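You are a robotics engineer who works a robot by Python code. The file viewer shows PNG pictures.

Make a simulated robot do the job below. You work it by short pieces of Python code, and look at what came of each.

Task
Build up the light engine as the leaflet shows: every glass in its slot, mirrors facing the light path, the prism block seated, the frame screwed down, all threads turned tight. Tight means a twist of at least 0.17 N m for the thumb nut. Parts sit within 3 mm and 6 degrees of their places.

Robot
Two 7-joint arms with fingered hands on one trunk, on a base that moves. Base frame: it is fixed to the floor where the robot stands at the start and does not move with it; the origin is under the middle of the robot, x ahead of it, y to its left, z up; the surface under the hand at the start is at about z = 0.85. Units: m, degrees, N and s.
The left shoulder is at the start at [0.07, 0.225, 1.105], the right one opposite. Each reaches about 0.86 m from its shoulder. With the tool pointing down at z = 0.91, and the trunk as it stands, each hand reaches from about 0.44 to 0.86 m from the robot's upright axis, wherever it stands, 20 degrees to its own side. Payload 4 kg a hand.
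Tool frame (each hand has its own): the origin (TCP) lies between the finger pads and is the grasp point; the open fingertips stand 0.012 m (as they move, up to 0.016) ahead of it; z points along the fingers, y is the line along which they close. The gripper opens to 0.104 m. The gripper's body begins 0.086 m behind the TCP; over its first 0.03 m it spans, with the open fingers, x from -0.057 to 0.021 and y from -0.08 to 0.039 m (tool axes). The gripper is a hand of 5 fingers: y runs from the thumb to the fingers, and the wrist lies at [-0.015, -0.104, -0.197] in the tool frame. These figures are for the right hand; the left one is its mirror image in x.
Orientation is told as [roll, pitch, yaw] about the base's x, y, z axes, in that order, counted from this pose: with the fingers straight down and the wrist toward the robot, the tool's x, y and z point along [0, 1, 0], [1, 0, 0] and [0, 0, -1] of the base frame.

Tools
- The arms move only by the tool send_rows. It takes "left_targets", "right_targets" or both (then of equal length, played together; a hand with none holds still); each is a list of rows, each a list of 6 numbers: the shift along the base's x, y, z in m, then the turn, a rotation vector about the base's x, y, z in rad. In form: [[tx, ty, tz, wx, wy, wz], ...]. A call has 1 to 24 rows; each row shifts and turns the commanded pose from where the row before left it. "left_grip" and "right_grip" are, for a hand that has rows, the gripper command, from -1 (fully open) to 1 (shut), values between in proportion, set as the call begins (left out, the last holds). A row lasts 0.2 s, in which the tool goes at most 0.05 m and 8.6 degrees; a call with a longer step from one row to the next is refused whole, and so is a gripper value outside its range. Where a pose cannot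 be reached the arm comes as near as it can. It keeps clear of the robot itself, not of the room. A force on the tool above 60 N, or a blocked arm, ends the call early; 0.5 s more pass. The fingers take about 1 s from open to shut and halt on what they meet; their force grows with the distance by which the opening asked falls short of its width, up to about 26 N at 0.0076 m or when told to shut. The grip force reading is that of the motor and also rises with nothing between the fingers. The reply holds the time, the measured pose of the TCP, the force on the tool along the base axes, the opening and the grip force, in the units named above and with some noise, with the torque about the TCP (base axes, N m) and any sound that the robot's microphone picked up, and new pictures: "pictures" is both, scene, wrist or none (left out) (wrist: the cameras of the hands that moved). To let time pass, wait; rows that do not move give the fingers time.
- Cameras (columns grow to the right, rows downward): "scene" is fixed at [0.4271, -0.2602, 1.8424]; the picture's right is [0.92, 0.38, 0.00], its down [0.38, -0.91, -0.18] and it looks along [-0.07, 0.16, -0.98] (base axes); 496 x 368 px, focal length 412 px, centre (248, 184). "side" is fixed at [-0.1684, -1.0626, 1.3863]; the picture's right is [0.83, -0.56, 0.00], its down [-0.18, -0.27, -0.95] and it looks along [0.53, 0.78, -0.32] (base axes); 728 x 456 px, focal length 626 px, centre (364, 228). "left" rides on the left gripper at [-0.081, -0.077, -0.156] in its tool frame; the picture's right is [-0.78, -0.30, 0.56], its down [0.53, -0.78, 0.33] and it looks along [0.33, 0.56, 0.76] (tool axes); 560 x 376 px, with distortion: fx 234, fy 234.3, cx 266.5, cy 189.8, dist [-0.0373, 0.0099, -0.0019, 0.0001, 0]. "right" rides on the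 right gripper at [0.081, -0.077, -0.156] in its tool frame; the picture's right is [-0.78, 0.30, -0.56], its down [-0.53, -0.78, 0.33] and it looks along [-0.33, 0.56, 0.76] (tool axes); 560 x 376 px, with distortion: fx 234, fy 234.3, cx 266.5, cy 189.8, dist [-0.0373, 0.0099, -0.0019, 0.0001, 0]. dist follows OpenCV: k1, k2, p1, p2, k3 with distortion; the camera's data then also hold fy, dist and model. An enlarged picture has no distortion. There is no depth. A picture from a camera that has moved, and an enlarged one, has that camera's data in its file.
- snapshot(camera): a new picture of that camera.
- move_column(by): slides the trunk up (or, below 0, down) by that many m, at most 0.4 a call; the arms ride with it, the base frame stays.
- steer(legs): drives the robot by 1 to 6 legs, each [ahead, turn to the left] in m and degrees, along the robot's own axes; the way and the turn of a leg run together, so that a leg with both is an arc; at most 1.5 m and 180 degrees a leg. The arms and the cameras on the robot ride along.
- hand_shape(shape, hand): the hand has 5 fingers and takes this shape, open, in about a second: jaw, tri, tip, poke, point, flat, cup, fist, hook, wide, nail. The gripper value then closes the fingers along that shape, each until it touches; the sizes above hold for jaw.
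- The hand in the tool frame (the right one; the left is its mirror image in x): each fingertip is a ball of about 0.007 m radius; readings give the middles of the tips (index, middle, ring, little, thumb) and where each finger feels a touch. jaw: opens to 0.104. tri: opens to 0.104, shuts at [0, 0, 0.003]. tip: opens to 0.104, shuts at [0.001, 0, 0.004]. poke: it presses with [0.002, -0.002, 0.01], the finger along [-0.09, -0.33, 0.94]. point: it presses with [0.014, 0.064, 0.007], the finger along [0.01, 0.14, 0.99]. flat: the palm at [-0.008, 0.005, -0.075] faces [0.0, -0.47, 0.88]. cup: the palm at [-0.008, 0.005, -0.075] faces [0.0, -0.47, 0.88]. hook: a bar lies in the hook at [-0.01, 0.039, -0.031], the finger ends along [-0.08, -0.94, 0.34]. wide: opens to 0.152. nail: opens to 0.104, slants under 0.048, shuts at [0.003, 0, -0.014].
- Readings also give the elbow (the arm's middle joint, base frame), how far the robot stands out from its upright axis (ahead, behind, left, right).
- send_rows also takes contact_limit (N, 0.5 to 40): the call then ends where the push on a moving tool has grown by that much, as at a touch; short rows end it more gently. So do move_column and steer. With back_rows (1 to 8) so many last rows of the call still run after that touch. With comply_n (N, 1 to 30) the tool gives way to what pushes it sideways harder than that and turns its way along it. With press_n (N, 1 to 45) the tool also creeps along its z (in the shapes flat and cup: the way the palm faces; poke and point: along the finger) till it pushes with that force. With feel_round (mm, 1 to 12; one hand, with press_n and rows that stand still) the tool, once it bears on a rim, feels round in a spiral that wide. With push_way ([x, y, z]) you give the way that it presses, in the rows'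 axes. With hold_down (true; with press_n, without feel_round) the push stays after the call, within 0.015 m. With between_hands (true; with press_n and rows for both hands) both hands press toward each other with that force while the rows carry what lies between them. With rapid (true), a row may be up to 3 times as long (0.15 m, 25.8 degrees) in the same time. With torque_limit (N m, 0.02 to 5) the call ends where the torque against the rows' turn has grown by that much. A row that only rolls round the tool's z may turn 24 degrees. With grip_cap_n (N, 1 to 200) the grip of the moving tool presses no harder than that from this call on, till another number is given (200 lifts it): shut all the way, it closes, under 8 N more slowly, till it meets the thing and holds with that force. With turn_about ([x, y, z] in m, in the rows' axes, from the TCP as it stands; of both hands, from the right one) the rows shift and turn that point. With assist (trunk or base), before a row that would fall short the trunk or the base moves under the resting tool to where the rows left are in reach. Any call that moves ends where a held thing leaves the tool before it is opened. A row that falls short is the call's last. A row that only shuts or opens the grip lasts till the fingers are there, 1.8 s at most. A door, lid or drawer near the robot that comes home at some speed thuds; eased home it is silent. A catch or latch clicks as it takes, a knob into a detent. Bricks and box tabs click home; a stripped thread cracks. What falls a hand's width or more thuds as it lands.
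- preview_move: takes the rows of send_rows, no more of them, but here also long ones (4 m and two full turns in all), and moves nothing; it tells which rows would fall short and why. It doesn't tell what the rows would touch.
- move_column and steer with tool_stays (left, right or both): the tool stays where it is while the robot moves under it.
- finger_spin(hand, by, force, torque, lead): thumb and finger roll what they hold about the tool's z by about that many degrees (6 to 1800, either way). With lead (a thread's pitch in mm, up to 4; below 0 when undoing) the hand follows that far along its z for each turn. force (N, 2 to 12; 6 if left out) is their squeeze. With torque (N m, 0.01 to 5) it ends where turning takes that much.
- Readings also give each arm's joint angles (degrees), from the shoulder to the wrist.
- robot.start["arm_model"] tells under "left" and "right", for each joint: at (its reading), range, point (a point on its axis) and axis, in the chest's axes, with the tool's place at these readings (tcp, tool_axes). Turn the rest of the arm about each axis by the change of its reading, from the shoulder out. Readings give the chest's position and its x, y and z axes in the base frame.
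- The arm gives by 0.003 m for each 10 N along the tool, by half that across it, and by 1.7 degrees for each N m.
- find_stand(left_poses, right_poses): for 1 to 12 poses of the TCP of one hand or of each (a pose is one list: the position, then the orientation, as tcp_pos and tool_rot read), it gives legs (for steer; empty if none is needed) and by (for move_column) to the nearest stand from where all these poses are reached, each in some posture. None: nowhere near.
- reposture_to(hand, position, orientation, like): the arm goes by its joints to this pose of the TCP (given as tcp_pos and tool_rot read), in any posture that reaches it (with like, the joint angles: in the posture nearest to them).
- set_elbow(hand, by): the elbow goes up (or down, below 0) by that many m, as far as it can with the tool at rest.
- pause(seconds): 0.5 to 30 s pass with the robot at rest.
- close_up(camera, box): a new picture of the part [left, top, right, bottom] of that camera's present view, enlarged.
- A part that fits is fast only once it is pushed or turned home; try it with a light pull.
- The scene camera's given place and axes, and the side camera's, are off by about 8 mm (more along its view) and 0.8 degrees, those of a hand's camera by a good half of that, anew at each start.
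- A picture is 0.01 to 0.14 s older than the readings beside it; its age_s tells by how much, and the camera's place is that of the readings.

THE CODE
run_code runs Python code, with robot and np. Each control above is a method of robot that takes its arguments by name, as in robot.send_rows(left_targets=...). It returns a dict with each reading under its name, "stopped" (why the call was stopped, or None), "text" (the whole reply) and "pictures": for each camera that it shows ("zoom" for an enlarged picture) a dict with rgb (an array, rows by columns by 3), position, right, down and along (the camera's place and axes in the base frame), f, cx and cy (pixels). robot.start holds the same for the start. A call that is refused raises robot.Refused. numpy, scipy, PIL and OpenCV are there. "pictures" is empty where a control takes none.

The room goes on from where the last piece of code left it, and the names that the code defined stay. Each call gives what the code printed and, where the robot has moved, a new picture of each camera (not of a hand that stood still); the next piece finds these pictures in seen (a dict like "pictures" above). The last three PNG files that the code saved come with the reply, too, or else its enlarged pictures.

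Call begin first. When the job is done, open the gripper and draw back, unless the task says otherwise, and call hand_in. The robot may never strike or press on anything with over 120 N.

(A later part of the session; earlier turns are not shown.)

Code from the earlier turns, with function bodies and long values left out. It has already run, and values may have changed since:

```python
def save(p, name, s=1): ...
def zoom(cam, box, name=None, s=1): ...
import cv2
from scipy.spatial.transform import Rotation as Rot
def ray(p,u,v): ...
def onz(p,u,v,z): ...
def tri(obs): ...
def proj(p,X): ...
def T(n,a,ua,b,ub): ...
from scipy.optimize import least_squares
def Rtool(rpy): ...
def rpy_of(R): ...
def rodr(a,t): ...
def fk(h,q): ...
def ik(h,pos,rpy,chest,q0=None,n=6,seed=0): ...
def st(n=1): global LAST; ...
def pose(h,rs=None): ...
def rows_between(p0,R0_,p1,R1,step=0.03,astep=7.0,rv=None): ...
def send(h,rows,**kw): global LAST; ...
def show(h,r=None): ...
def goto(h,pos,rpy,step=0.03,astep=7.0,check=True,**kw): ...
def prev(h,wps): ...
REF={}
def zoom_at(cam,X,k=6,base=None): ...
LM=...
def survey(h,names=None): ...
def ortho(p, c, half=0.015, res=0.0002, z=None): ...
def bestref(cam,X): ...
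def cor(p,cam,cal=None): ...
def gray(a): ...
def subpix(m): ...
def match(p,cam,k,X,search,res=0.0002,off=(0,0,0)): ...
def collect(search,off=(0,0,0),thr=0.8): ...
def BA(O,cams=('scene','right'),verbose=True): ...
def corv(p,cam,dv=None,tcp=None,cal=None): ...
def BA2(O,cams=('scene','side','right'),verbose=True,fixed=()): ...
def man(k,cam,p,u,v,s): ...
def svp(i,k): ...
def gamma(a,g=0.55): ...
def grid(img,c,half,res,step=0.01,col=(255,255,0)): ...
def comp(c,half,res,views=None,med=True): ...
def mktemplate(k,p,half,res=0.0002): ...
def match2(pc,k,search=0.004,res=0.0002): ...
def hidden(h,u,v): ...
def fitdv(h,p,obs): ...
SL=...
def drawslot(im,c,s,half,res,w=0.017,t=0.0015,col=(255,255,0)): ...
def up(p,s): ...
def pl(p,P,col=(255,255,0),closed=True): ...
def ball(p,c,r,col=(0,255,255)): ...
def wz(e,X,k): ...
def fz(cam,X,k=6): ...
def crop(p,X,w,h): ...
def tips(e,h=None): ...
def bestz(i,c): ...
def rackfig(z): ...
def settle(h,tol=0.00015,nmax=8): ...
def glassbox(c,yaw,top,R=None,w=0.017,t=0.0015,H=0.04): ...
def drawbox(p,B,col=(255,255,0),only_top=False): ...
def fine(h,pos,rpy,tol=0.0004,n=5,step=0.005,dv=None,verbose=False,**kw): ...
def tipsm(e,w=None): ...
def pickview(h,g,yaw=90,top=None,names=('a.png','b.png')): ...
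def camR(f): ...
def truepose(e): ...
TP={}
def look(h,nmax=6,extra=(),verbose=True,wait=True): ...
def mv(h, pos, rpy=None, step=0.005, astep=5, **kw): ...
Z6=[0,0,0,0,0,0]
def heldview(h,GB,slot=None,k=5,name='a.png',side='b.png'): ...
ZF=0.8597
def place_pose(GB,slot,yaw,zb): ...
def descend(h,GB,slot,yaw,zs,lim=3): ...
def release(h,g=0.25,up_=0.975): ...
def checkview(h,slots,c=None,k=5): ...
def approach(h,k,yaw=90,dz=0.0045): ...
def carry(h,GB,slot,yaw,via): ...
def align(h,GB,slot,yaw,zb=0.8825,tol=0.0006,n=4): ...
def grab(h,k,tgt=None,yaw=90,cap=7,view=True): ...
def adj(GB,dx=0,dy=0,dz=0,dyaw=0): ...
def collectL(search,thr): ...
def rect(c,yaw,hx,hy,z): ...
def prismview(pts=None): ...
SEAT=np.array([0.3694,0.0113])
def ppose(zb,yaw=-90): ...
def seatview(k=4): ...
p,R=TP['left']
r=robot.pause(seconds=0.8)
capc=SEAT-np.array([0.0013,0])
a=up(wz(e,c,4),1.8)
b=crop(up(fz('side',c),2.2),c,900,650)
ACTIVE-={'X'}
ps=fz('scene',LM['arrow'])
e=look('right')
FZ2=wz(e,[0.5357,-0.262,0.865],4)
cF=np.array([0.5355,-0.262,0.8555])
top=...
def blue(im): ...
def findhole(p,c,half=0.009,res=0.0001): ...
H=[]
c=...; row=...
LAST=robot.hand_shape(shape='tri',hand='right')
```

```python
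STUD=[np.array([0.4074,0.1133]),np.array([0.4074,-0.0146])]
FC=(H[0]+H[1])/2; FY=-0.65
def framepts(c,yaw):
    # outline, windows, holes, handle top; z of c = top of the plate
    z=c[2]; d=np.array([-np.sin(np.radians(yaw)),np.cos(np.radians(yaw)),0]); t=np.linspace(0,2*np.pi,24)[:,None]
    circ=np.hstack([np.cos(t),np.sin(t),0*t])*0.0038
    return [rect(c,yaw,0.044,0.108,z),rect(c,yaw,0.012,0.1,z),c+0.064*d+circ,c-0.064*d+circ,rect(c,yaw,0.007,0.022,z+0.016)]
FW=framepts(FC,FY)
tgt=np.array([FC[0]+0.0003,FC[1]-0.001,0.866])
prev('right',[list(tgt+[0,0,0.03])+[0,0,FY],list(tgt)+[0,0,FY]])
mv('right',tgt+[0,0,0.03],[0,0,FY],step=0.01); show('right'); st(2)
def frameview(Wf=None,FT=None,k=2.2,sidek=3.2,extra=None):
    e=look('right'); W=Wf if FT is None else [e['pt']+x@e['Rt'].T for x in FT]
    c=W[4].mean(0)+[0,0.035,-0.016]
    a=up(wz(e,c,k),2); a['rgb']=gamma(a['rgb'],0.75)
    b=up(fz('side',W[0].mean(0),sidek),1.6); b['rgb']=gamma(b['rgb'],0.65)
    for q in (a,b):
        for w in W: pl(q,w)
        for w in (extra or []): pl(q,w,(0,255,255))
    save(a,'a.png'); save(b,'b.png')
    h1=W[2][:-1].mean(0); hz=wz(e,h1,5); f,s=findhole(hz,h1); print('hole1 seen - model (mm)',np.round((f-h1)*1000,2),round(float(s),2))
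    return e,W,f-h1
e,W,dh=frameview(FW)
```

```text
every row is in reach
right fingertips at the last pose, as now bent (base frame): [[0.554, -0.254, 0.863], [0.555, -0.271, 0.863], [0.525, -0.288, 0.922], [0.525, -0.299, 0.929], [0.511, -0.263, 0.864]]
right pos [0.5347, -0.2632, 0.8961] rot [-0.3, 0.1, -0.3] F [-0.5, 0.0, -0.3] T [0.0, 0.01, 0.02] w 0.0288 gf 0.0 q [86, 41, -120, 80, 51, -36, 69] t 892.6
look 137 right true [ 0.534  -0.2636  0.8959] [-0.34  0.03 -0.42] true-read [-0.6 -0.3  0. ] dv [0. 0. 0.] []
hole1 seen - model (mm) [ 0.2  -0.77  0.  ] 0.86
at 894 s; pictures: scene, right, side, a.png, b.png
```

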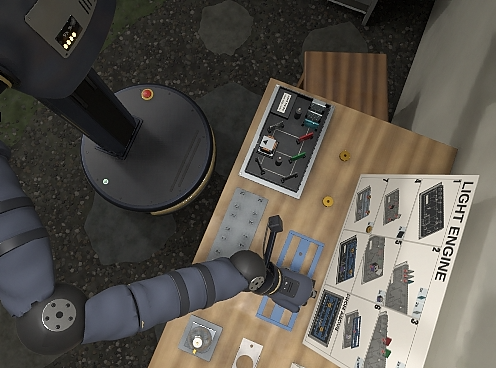

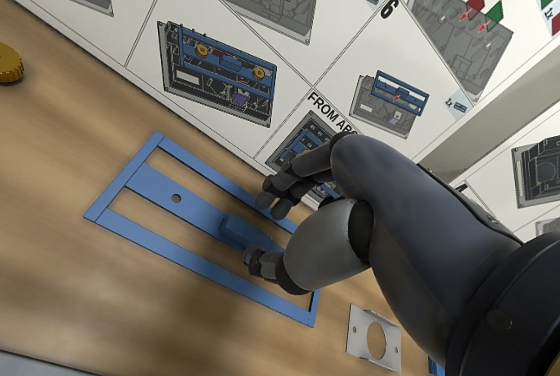

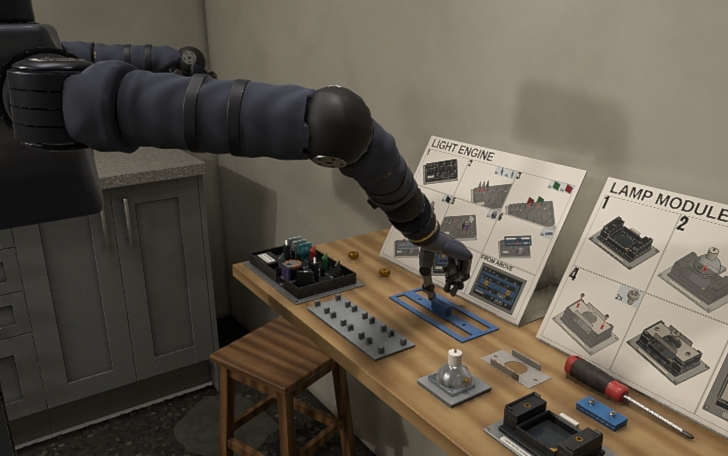

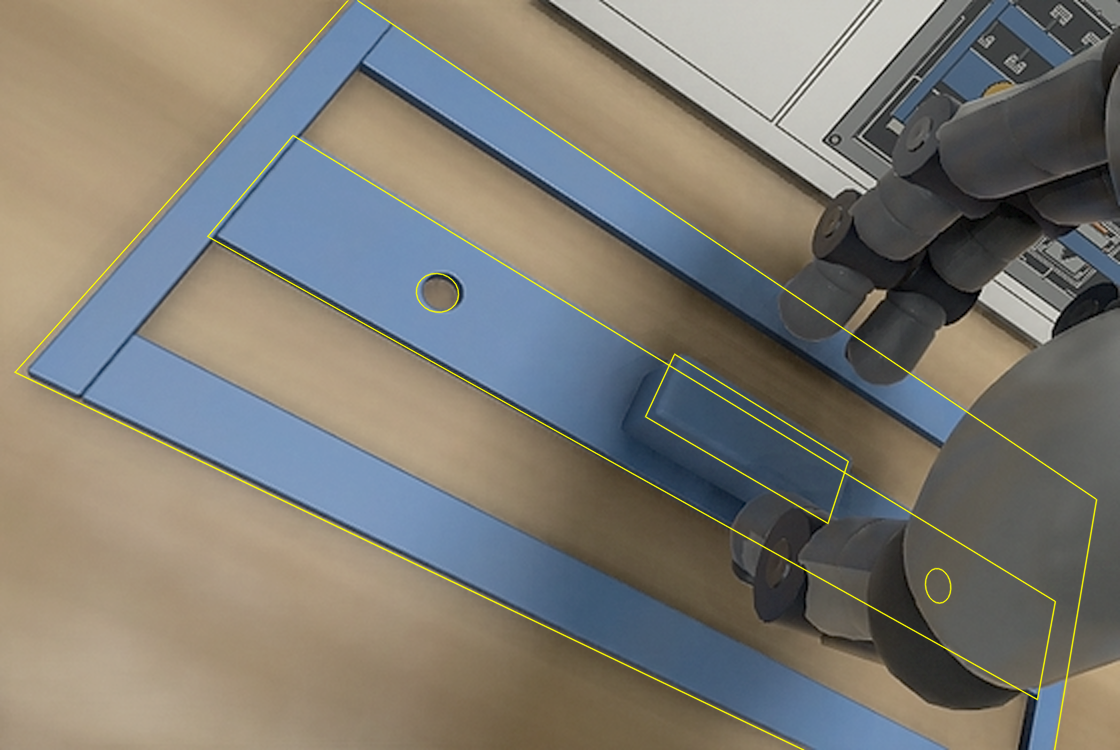

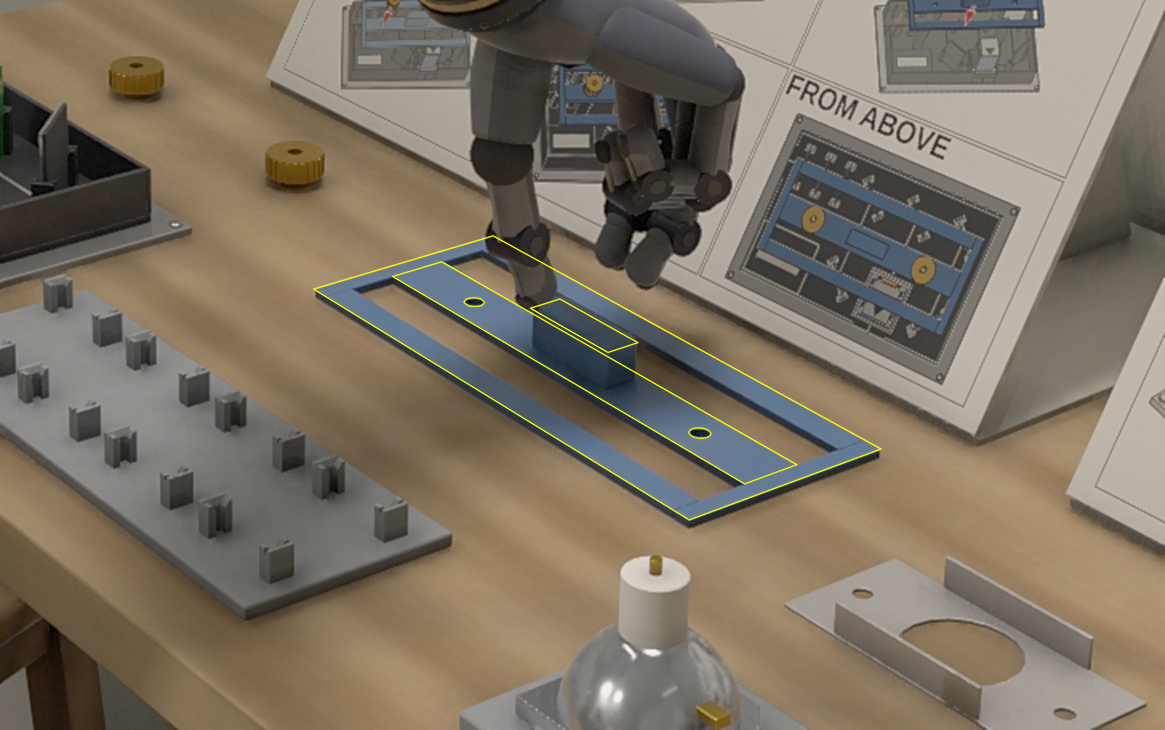

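```python
TP['right']=(TP['right'][0]-dh,TP['right'][1])
s=mv('right',tgt+[0,0,0.0005],[0,0,FY],step=0.003,contact_limit=2.5); show('right'); st()
e,W,dh=frameview(FW,sidek=5)
```

```text
right pos [0.5356, -0.2632, 0.8657] rot [0.0, 0.4, -0.5] F [-0.6, 0.1, -0.6] T [0.0, -0.01, 0.02] w 0.0288 gf 0.1 q [82, 39, -119, 76, 50, -33, 70] t 896.5
look 138 right true [ 0.5344 -0.2628  0.8661] [ 0.11  0.28 -0.45] true-read [-1.3  0.3  0.6] dv [0. 0. 0.] []
hole1 seen - model (mm) [-0.97 -0.47  0.  ] 0.84
at 898 s; pictures: scene, right, side, a.png, b.png
```

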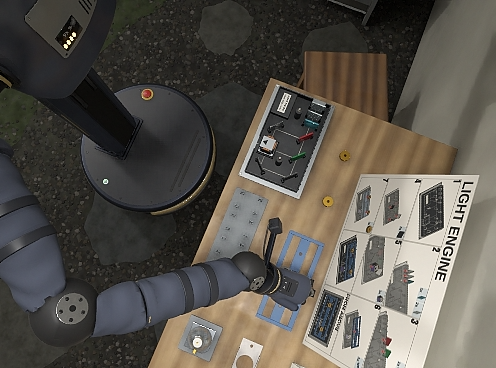

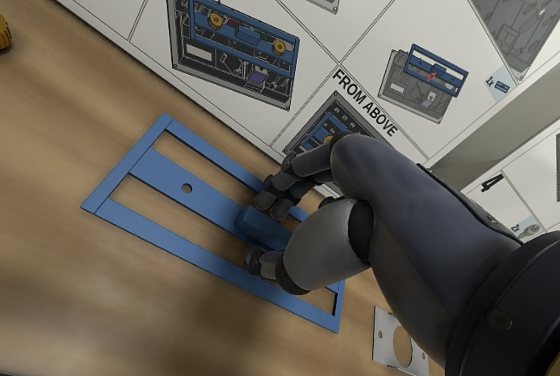

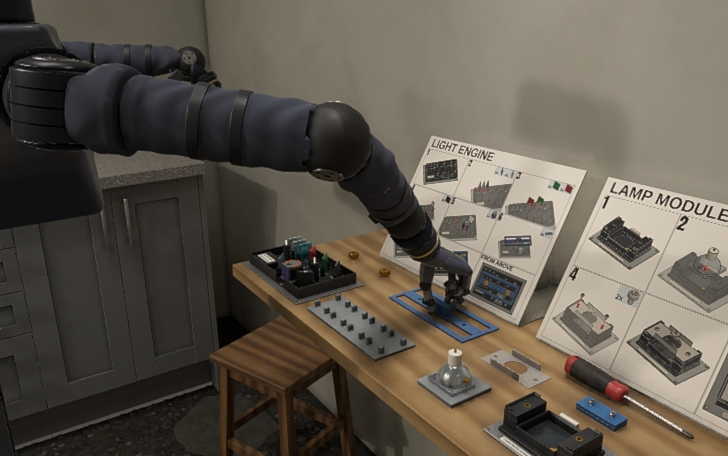

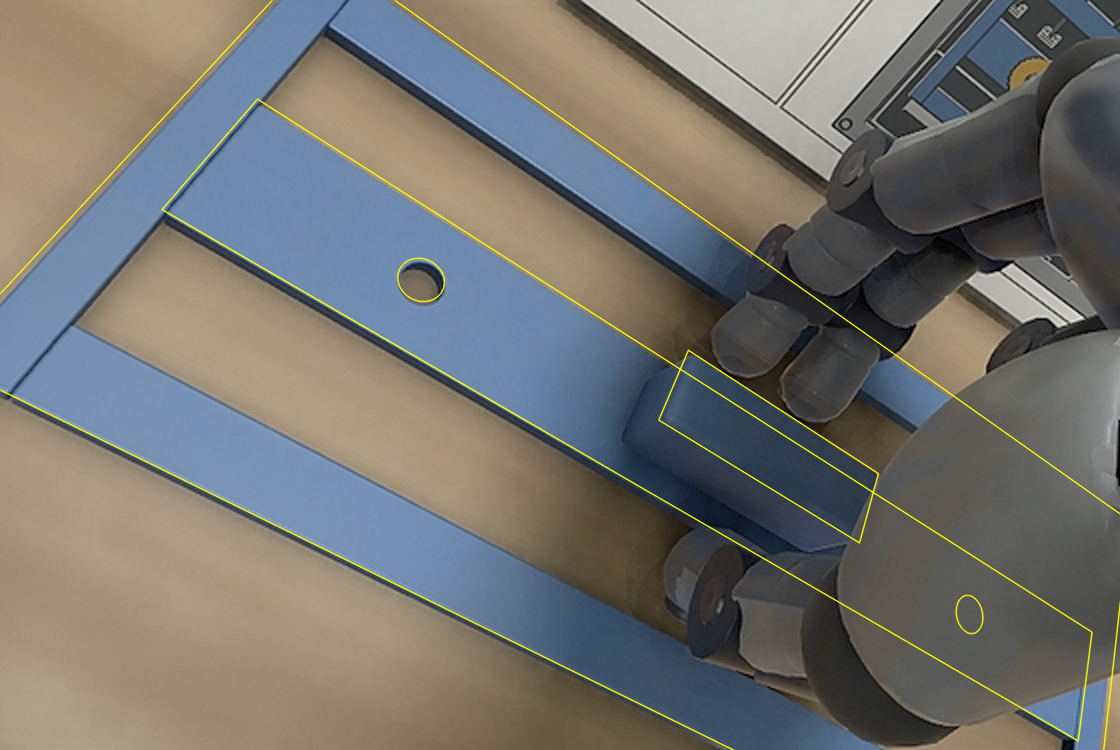

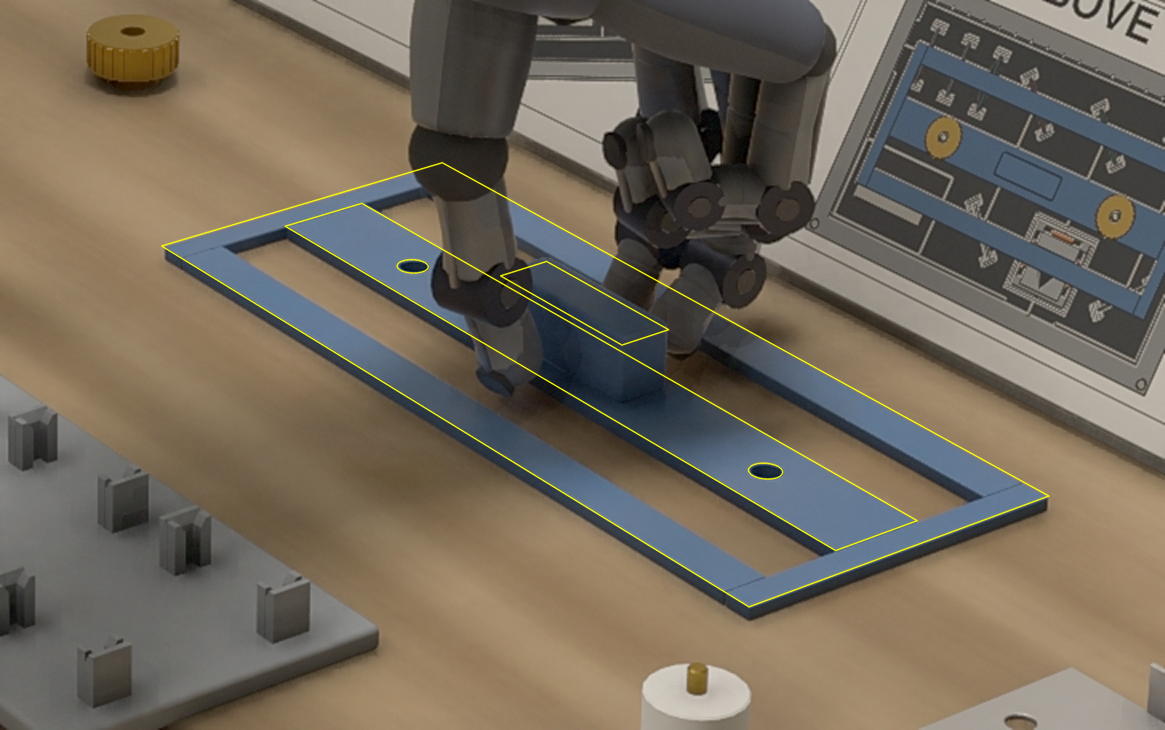

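```python
r=send('right',[Z6]*5,grip=1,grip_cap_n=14); show('right'); print(r.get('right_touch'),r['right_mean force'])
assert 0.005<LAST['right_grip_width']<0.017
e=look('right'); FT=[(w-e['pt'])@e['Rt'] for w in FW]; print(FT[0].mean(0)*1000)
p=e['pt'].copy()
mv('right',p+[0,0,0.015],step=0.002); r=send('right',[Z6]*5); print(r['right_mean force']); show('right')
e,W,dh=frameview(FT=FT,sidek=5)
```

```text
right pos [0.5357, -0.2633, 0.8658] rot [0.0, 0.3, -0.5] F [-0.5, 0.2, 0.7] T [0.0, 0.01, 0.0] w 0.0087 gf 13.9 q [82, 39, -119, 76, 50, -33, 70] t 899.5
[[0.0086, 0.0068, 0.0043], [-0.0087, 0.0058, 0.0038], None, None, [-0.0003, -0.0081, 0.0032]] [-0.05, -0.02, 0.54]
look 139 right true [ 0.5345 -0.2631  0.8663] [ 0.09  0.24 -0.46] true-read [-1.3  0.2  0.6] dv [0. 0. 0.] []
[ 0.8952  0.5586 10.8454]
[-0.19, -0.06, -0.69]
right pos [0.5368, -0.2631, 0.8801] rot [0.0, 0.4, -0.5] F [-2.0, 0.9, -1.5] T [0.02, 0.0, -0.01] w 0.0088 gf 14.1 q [84, 40, -118, 78, 51, -34, 69] t 903.3
look 140 right true [ 0.5354 -0.263   0.8816] [ 0.15  0.29 -0.6 ] true-read [-1.4  0.1  1.5] dv [0. 0. 0.] []
hole1 seen - model (mm) [-1.08 -1.08  0.  ] 0.76
at 904 s; pictures: scene, right, side, a.png, b.png
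```

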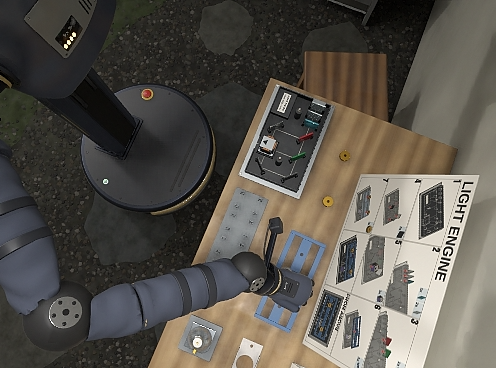

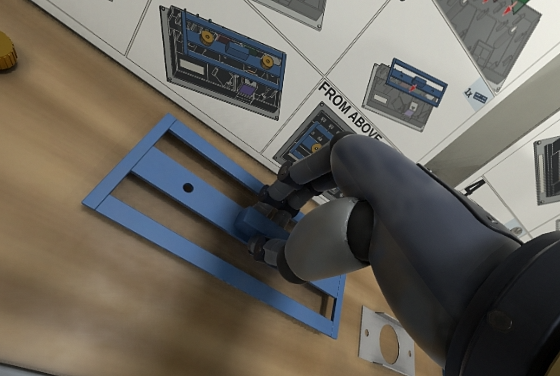

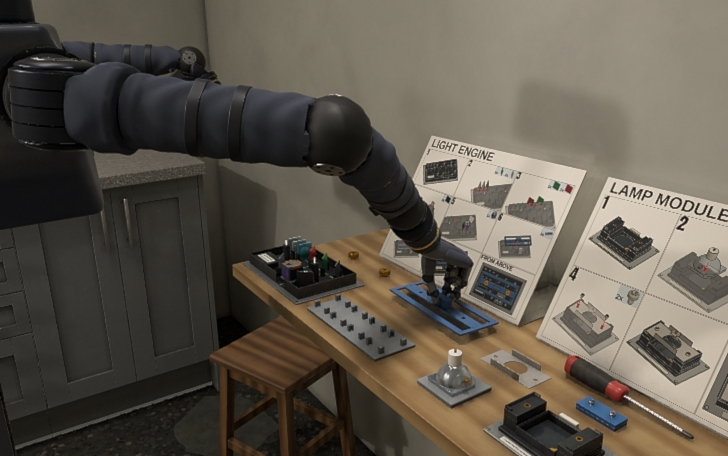

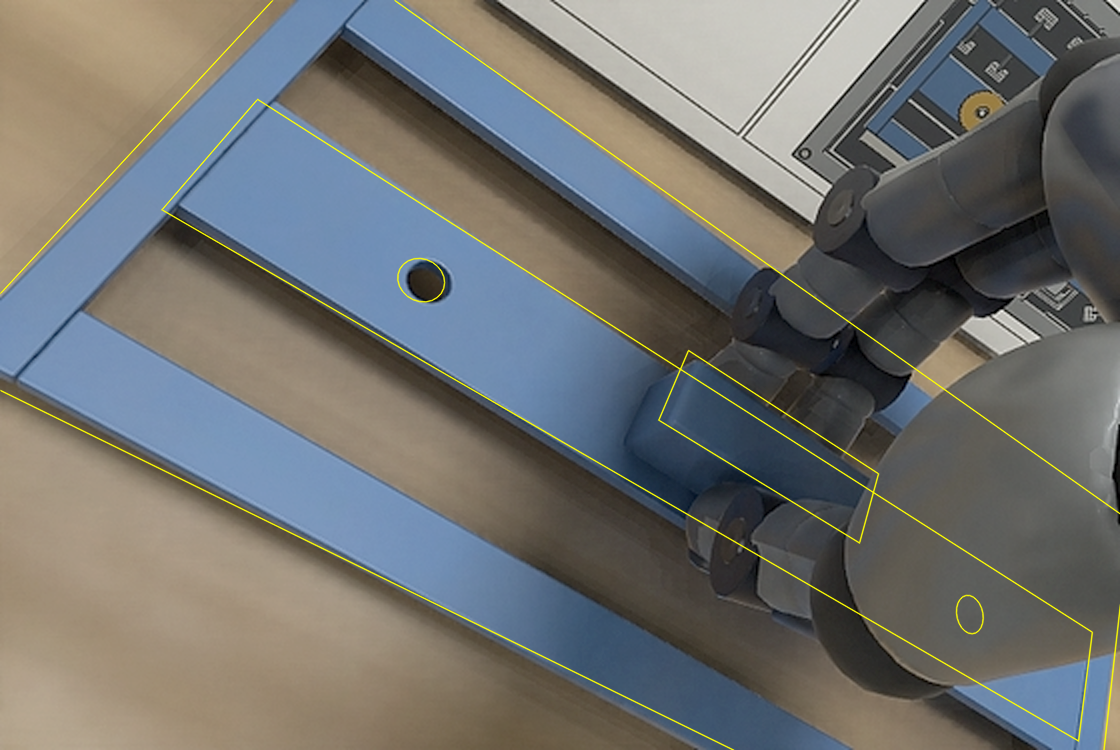

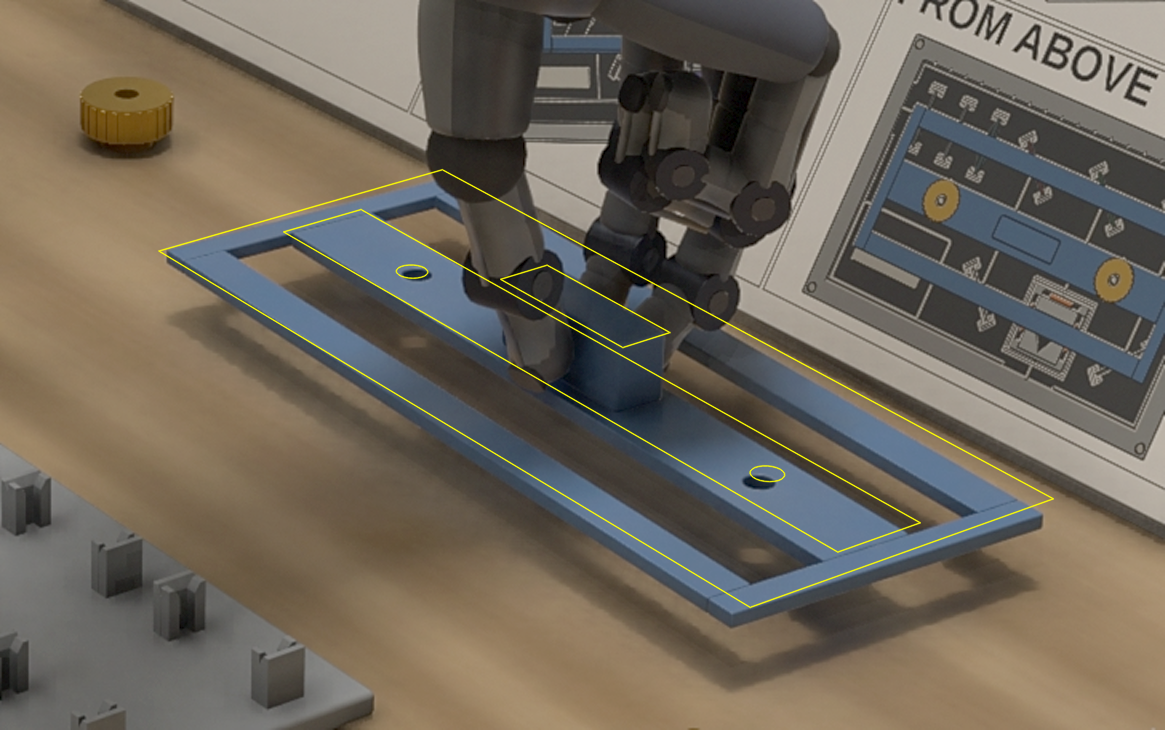

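```python
SC=(STUD[0]+STUD[1])/2
mv('right',[0.52,-0.262,0.975],[0,0,0],step=0.01); show('right')
mv('right',[SC[0],SC[1],0.975],[0,0,0],step=0.015); show('right')
mv('right',[SC[0],SC[1],0.958],[0,0,1.0],step=0.005,contact_limit=3); st()
# silhouette edges of the frame: (start, end, outward normal), frame axes, top at z=0
EDG=[]
for s in (1,-1):
    EDG+=[((s*.044,-.104),(s*.044,.104),(s,0)),((-.04,s*.108),(.04,s*.108),(0,s)),
          ((s*.032,-.095),(s*.032,.095),(-s,0)),((s*.012,.035),(s*.012,.095),(s,0)),((s*.012,-.095),(s*.012,-.035),(s,0)),
          ((.016,s*.1),(.028,s*.1),(0,-s)),((-.028,s*.1),(-.016,s*.1),(0,-s))]
SP=[];SN=[]
for a_,b_,n_ in EDG:
    L=np.linalg.norm(np.subtract(b_,a_))
    for t in np.linspace(0,1,max(3,int(L/0.003))): SP.append(np.r_[np.array(a_)*(1-t)+np.array(b_)*t,0]); SN.append(np.r_[n_,0])
SP=np.array(SP);SN=np.array(SN,float); ST=np.cross(SN,[0,0,1])
from scipy.ndimage import map_coordinates
def bluef(p):
    if 'bl' not in p:
        f=cv2.GaussianBlur(p['rgb'].astype(np.float32),(0,0),0.7); p['bl']=(f[...,2]-f[...,0])/(f.sum(2)+20)
    return p['bl']
def fitframe(views,c,Rm,searches=(0.005,0.0025,0.0012,0.001),verbose=True):
    c=np.array(c,float)
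    for se in searches:
        obs=[]
        for vi,p in enumerate(views):
            P=c+SP@Rm.T; N=SN@Rm.T; Tn=ST@Rm.T
            vis=((p['position']-P)*N).sum(1)>0
            L=SP-np.outer(vis,[0,0,0.004]); P=c+L@Rm.T
            uv=proj(p,P); tv=proj(p,P+Tn*0.001)-uv; tv/=np.linalg.norm(tv,axis=1)[:,None]; nv=np.stack([tv[:,1],-tv[:,0]],1)
            sg=np.sign(((proj(p,P+N*0.001)-uv)*nv).sum(1)); nv*=sg[:,None]
            mpp=np.linalg.norm(P-p['position'],axis=1)/p['f']; Hh,Ww=p['rgb'].shape[:2]; B=bluef(p)
            for i in range(len(P)):
                m=max(3.0,se/mpp[i]); 
                if not(m+5<uv[i,0]<Ww-m-5 and m+5<uv[i,1]<Hh-m-5): continue
                ts=np.arange(-m-3,m+3.01,0.25); q=uv[i]+ts[:,None]*nv[i]
                pr=map_coordinates(B,[q[:,1],q[:,0]],order=1); gr=pr[:-16]-pr[16:]; j=np.argmax(gr)
                if gr[j]<0.07 or pr[j]<0.11 or pr[j+16]>0.07 or j<4 or j>len(gr)-5: continue
                seg=pr[j:j+17]; lv=(seg[0]+seg[-1])/2; k=np.argmax(seg<lv)
                t0=ts[j+k-1]+0.25*(seg[k-1]-lv)/(seg[k-1]-seg[k]+1e-9)
                obs.append((vi,L[i],uv[i]+t0*nv[i],nv[i],mpp[i]))
        VI=np.array([o[0] for o in obs]); LL=np.array([o[1] for o in obs]); U=np.array([o[2] for o in obs]); NV=np.array([o[3] for o in obs]); MP=np.array([o[4] for o in obs])
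        def f(x):
            Rn=Rot.from_rotvec(x[3:]).as_matrix()@Rm; P=c+x[:3]+LL@Rn.T; out=np.zeros(len(P))
            for vi,p in enumerate(views):
                m=VI==vi
                if m.any(): out[m]=((proj(p,P[m])-U[m])*NV[m]).sum(1)*MP[m]*1000
            return out
        r=least_squares(f,np.zeros(6),loss='cauchy',f_scale=max(0.25,se*200),x_scale=[.001]*3+[.01]*3)
        c=c+r.x[:3]; Rm=Rot.from_rotvec(r.x[3:]).as_matrix()@Rm
    if verbose: print('frame',c,'rpy',np.round(Rot.from_matrix(Rm).as_euler('xyz',degrees=True),2),'n',np.bincount(VI,minlength=len(views)),'med',np.round([np.median(np.abs(r.fun[VI==v])) if (VI==v).any() else -1 for v in range(len(views))],2))
    return c,Rm
FL=framepts(np.zeros(3),0)
def trackframe(ct,Rft,show_=True,searches=(0.005,0.0025,0.0012,0.001)):
    e=look('right'); c=e['pt']+e['Rt']@ct; Rm=e['Rt']@Rft
    views=[wz(e,c+[0,0.065,0],2.2),fz('side',c+[0,-0.055,0]),fz('side',c+[0,0.06,0]),fz('scene',c+[0,-0.06,0],5)]
    c,Rm=fitframe(views,c,Rm,searches)
    for i,s in enumerate((1,-1)):
        hb=c+Rm@np.array([0,s*0.064,-0.004]); print('  hole',i+1,'minus stud (mm)',np.round((hb[:2]-STUD[i])*1000,2),'underside z',round(hb[2],4))
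    if show_:
        for n_,p,sc in (('a.png',views[0],2),('b.png',views[1],1.5),('c.png',views[3],2)):
            q=up(p,sc); q['rgb']=gamma(q['rgb'],0.7)
            for w in FL[:4]: pl(q,c+w@Rm.T)
            save(q,n_)
    return e,c,Rm,e['Rt'].T@(c-e['pt']),e['Rt'].T@Rm
Rp=Rtool([0,0,-0.46])
ct=FT[0].mean(0)+[0,0,0.0015]; Rft=Rp.T@Rot.from_euler('z',-2.0,degrees=True).as_matrix()
e,c,Rm,ct,Rft=trackframe(ct,Rft)
```

```text
right pos [0.5201, -0.2615, 0.9736] rot [-0.1, -0.3, 0.0] F [0.4, 0.3, -0.8] T [0.01, 0.01, 0.0] w 0.0082 gf 14.6 q [97, 47, -118, 91, 58, -44, 64] t 906.2
right pos [0.4086, 0.0465, 0.9738] rot [-0.2, -0.3, 0.0] F [-0.7, -0.3, -1.1] T [0.0, 0.0, -0.02] w 0.0086 gf 14.0 q [90, 9, -109, 99, 49, -75, 102] t 911.4
look 141 right true [0.4073 0.0481 0.9581] [-0.13 -0.12  0.88] true-read [-0.4 -0.   1. ] dv [ 0.7 -0.2 -0.2] ['label', 'nut1']
frame [0.4063 0.0476 0.9467] rpy [-1.64 -0.04 -1.77] n [196 267 268 193] med [0.26 0.24 0.22 0.28]
  hole 1 minus stud (mm) [ 0.85 -1.89] underside z 0.9409
  hole 2 minus stud (mm) [-3.1  -1.88] underside z 0.9445
at 914 s; pictures: scene, right, side, a.png, b.png, c.png
```

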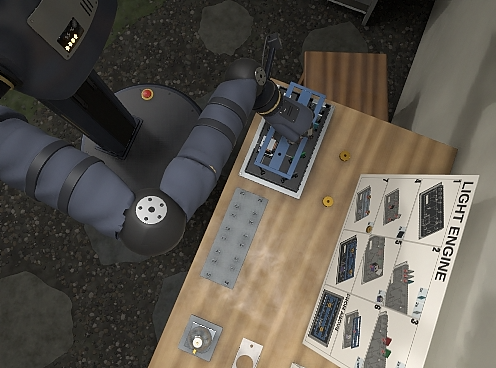

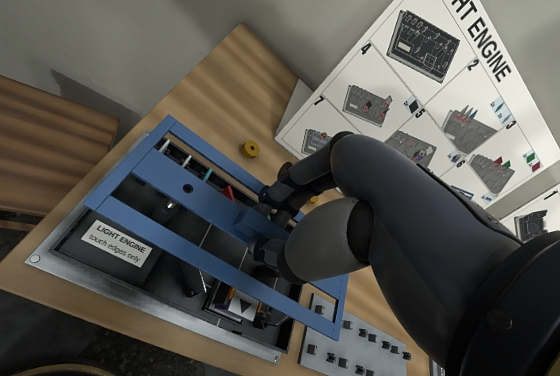

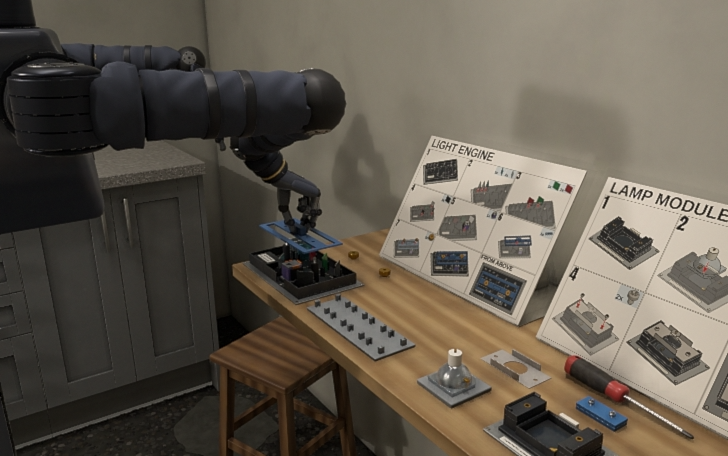

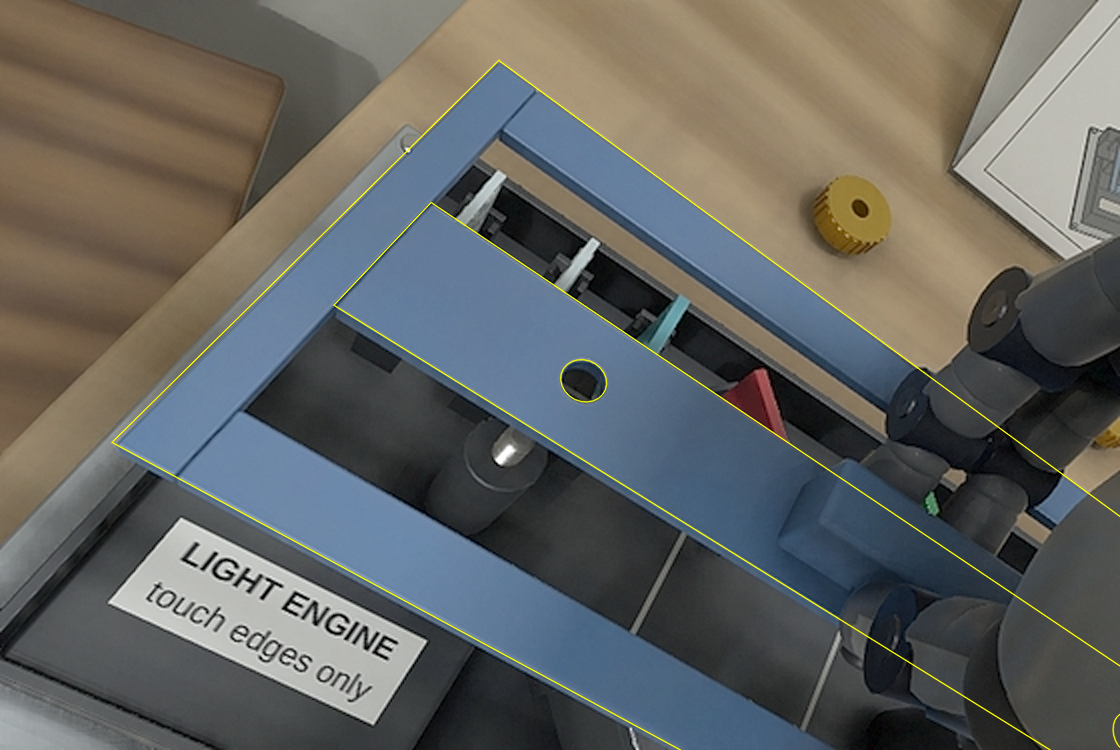

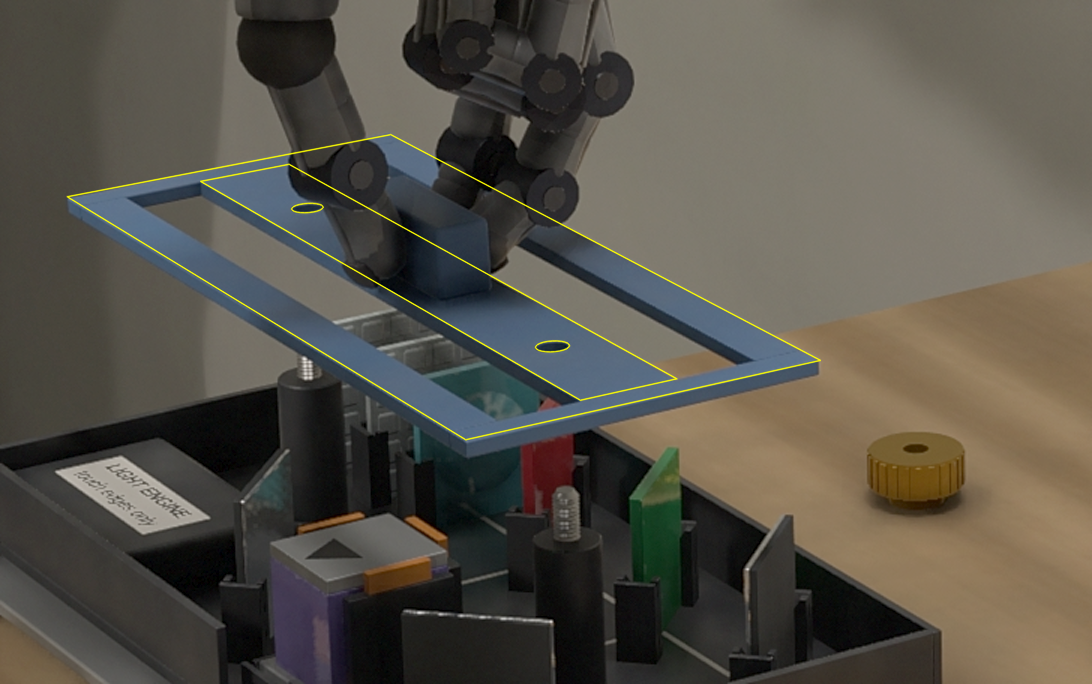

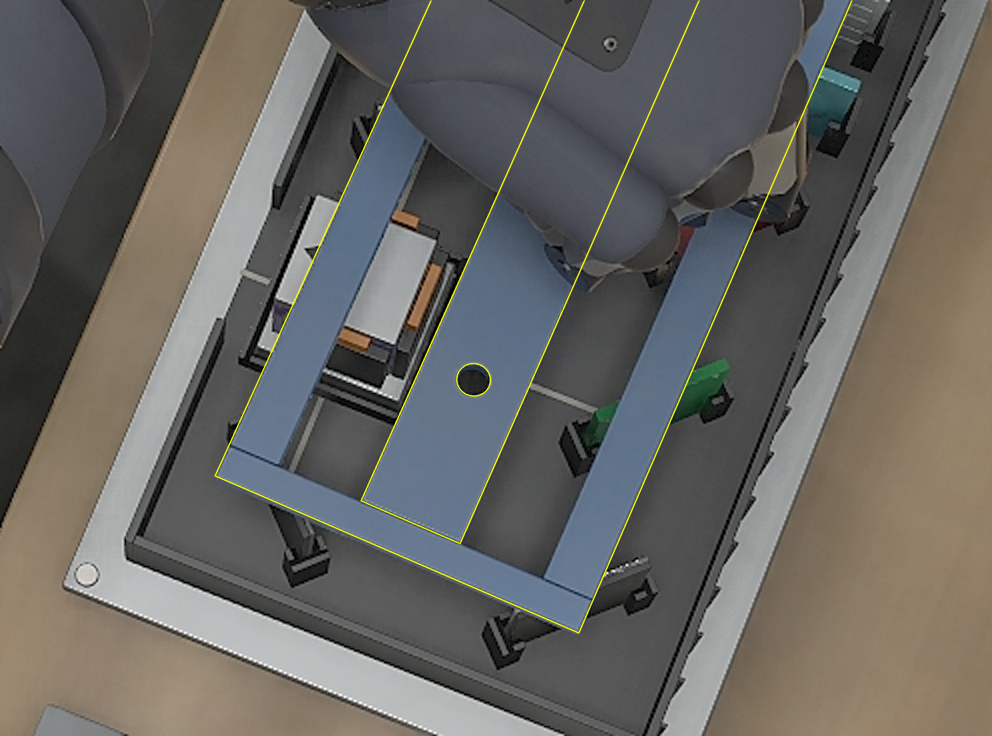

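```python
def framemove(zu,step=0.003,**kw):
    Rt=Rft.T   # tool orientation for a level, aligned frame
    pt=np.array([SC[0],SC[1],zu+0.004])-Rt@ct
    return mv('right',pt,rpy_of(Rt),step=step,astep=1.5,**kw)
framemove(0.925,contact_limit=3); st()
e,c,Rm,ct,Rft=trackframe(ct,Rft,False,searches=(0.003,0.0012,0.001))
for i in range(4):
    s=framemove(0.9158,contact_limit=2.5); st()
    e,c,Rm,ct,Rft=trackframe(ct,Rft,True,searches=(0.003,0.0012,0.001))
    err=max(np.linalg.norm((c+Rm@np.array([0,sg*0.064,-0.004]))[:2]-STUD[j]) for j,sg in enumerate((1,-1)))
    if s or err<0.0007: break
show('right')
```

```text
look 142 right true [0.4083 0.0497 0.9405] [ 1.45 -0.52  2.36] true-read [-1.   0.5  0.9] dv [-0.4 -0.3 -0.3] ['nut1']
frame [0.4074 0.049  0.9289] rpy [ 0.34 -0.32  1.26] n [194 242 239 182] med [0.18 0.13 0.12 0.34]
  hole 1 minus stud (mm) [-1.34 -0.27] underside z 0.9252
  hole 2 minus stud (mm) [ 1.47 -0.34] underside z 0.9245
look 143 right true [0.4093 0.0506 0.9312] [1.23 0.01 1.28] true-read [-0.8  1.  -0.3] dv [ 0.7 -0.1  0.8] ['nut1']
frame [0.4082 0.0498 0.9198] rpy [ 0.06 -0.46  0.1 ] n [189 242 242 182] med [0.2  0.18 0.18 0.26]
  hole 1 minus stud (mm) [0.72 0.5 ] underside z 0.9159
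  hole 2 minus stud (mm) [0.94 0.4 ] underside z 0.9158
look 144 right true [0.4091 0.0493 0.9311] [1.09 0.41 1.33] true-read [-1.   0.5  0.4] dv [ 0.1  0.5 -0.1] ['nut1']
frame [0.4079 0.0486 0.92  ] rpy [-0.12  0.02  0.14] n [189 246 248 182] med [0.21 0.2  0.19 0.3 ]
  hole 1 minus stud (mm) [ 0.29 -0.74] underside z 0.9158
  hole 2 minus stud (mm) [ 0.61 -0.84] underside z 0.9161
look 145 right true [0.408  0.0504 0.9317] [1.05 0.46 1.35] true-read [-0.6  0.4  0.8] dv [0.7 0.5 0.6] ['nut1']
frame [0.4069 0.0496 0.9202] rpy [-0.12  0.02  0.18] n [188 238 245 182] med [0.15 0.18 0.18 0.28]
  hole 1 minus stud (mm) [-0.68  0.3 ] underside z 0.916
  hole 2 minus stud (mm) [-0.29  0.2 ] underside z 0.9163
look 146 right true [0.4088 0.0505 0.9298] [1.06 0.5  0.81] true-read [0.  0.7 0.2] dv [ 1.  -0.1  1. ] ['nut1']
frame [0.4073 0.0498 0.9187] rpy [-0.18  0.05 -0.44] n [187 246 251 184] med [0.21 0.19 0.2  0.3 ]
  hole 1 minus stud (mm) [0.42 0.44] underside z 0.9145
  hole 2 minus stud (mm) [-0.57  0.35] underside z 0.9149
right pos [0.4088, 0.0498, 0.9296] rot [1.0, 0.5, 0.9] F [1.0, -0.2, -1.0] T [0.01, -0.03, -0.01] w 0.0078 gf 13.8 q [86, 8, -112, 95, 45, -70, 103] t 923.1
at 923 s; pictures: scene, right, side, a.png, b.png, c.png
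```

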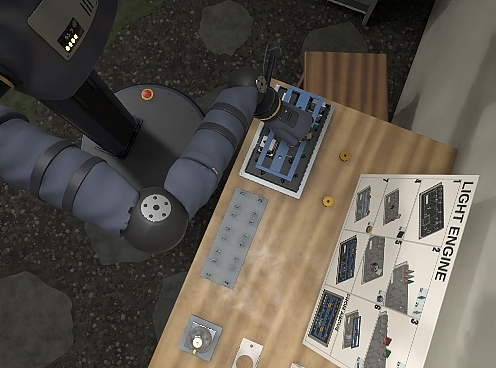

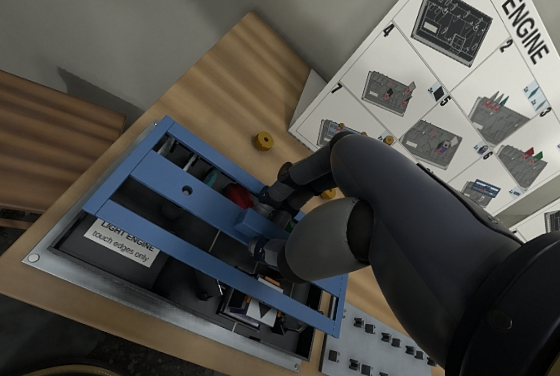

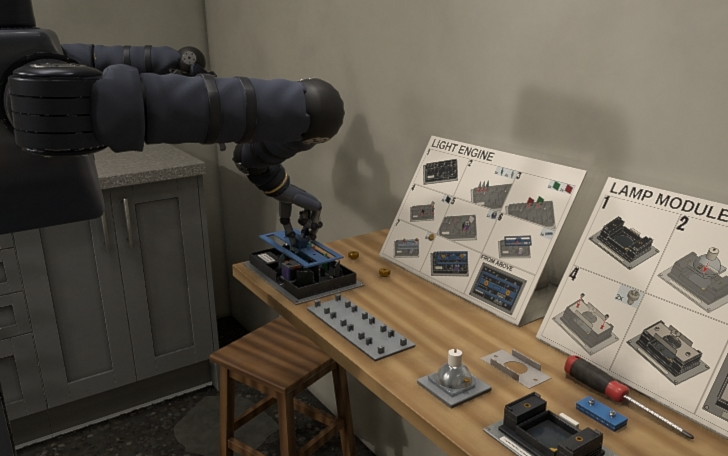

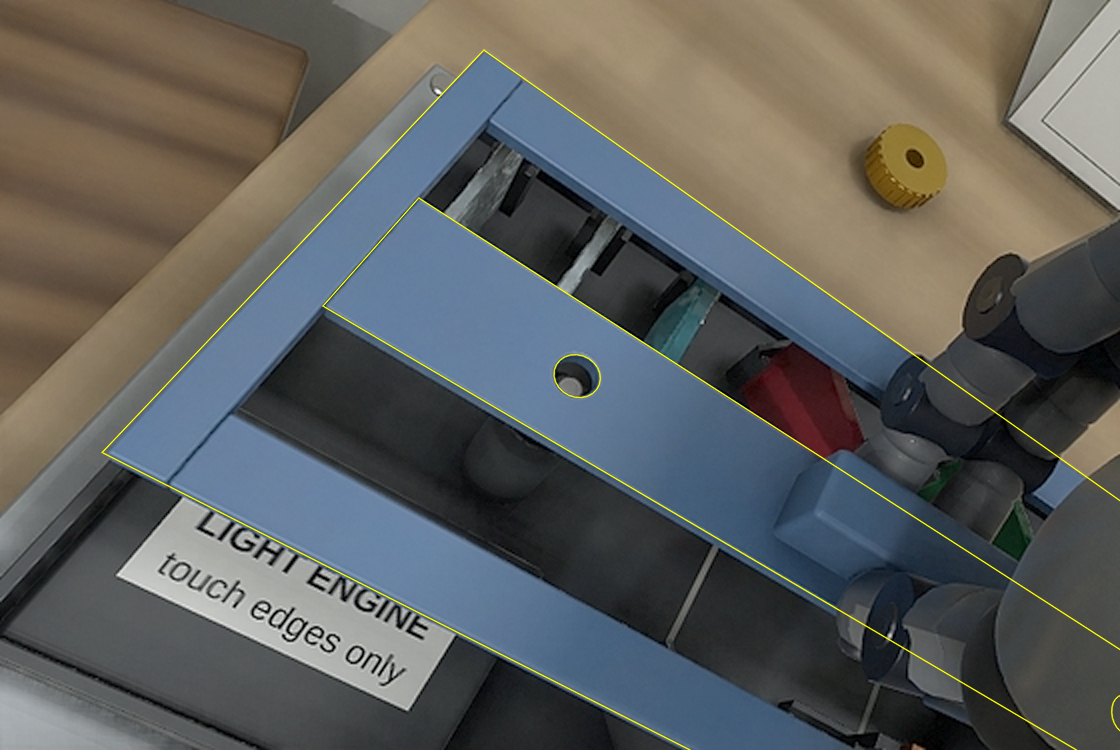

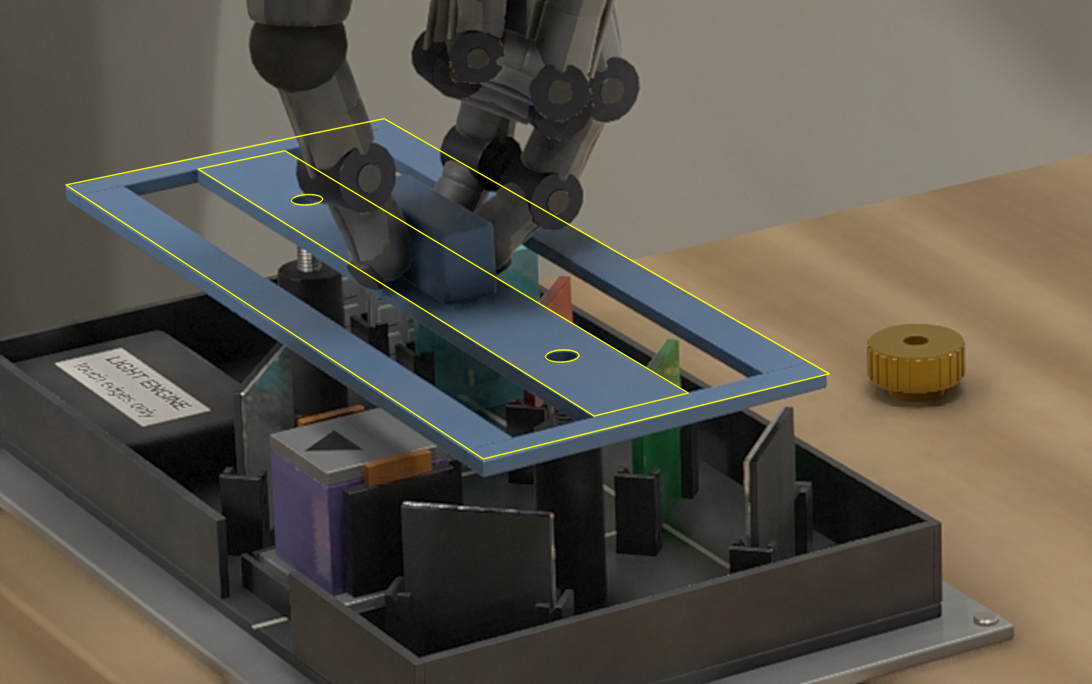

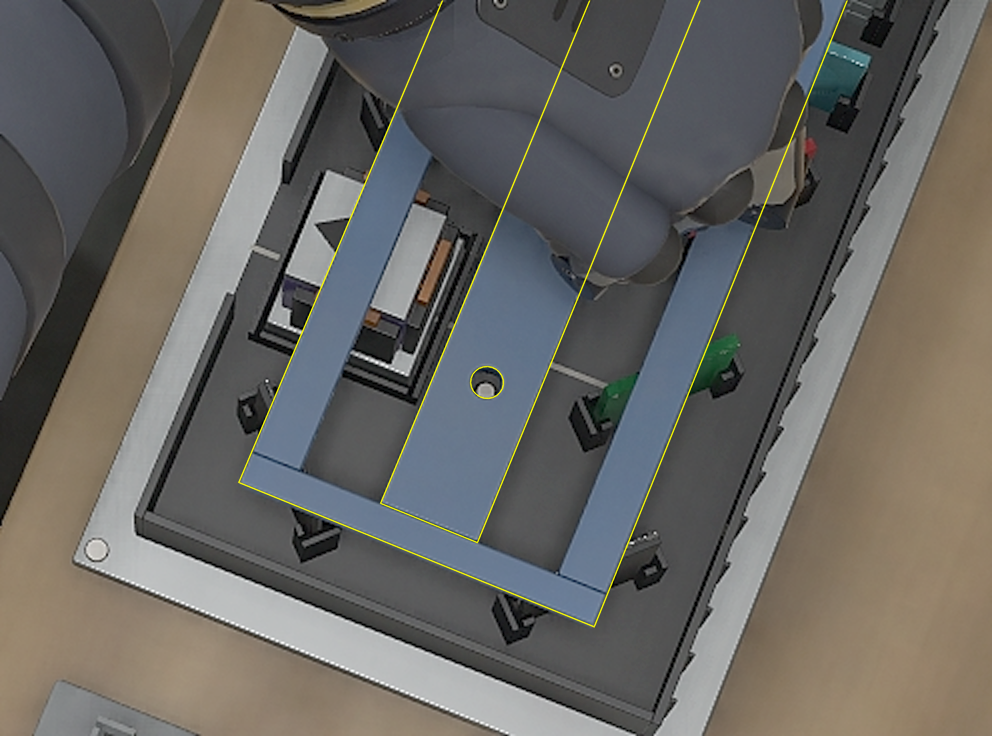

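```python
s=framemove(0.906,step=0.0015,contact_limit=2.5)
r=robot.pause(seconds=0.8); LAST=r; print(r['right_mean force'],r['right_wrist_torque'])
e,c,Rm,ct,Rft=trackframe(ct,Rft,True,searches=(0.003,0.0012,0.001))
```

```text
[0.05, -0.03, -1.11] [0.03, -0.02, 0.01]
look 147 right true [0.409  0.05   0.9214] [1.35 0.39 1.28] true-read [-0.5 -0.  -0.2] dv [0.7 1.4 0.4] ['nut1']
frame [0.4075 0.0493 0.9103] rpy [-0.52 -0.14 -0.72] n [191 252 243 180] med [0.18 0.3  0.29 0.22]
  hole 1 minus stud (mm) [ 0.93 -0.05] underside z 0.9057
  hole 2 minus stud (mm) [-0.67 -0.14] underside z 0.9068
at 926 s; pictures: scene, right, side, a.png, b.png, c.png
```

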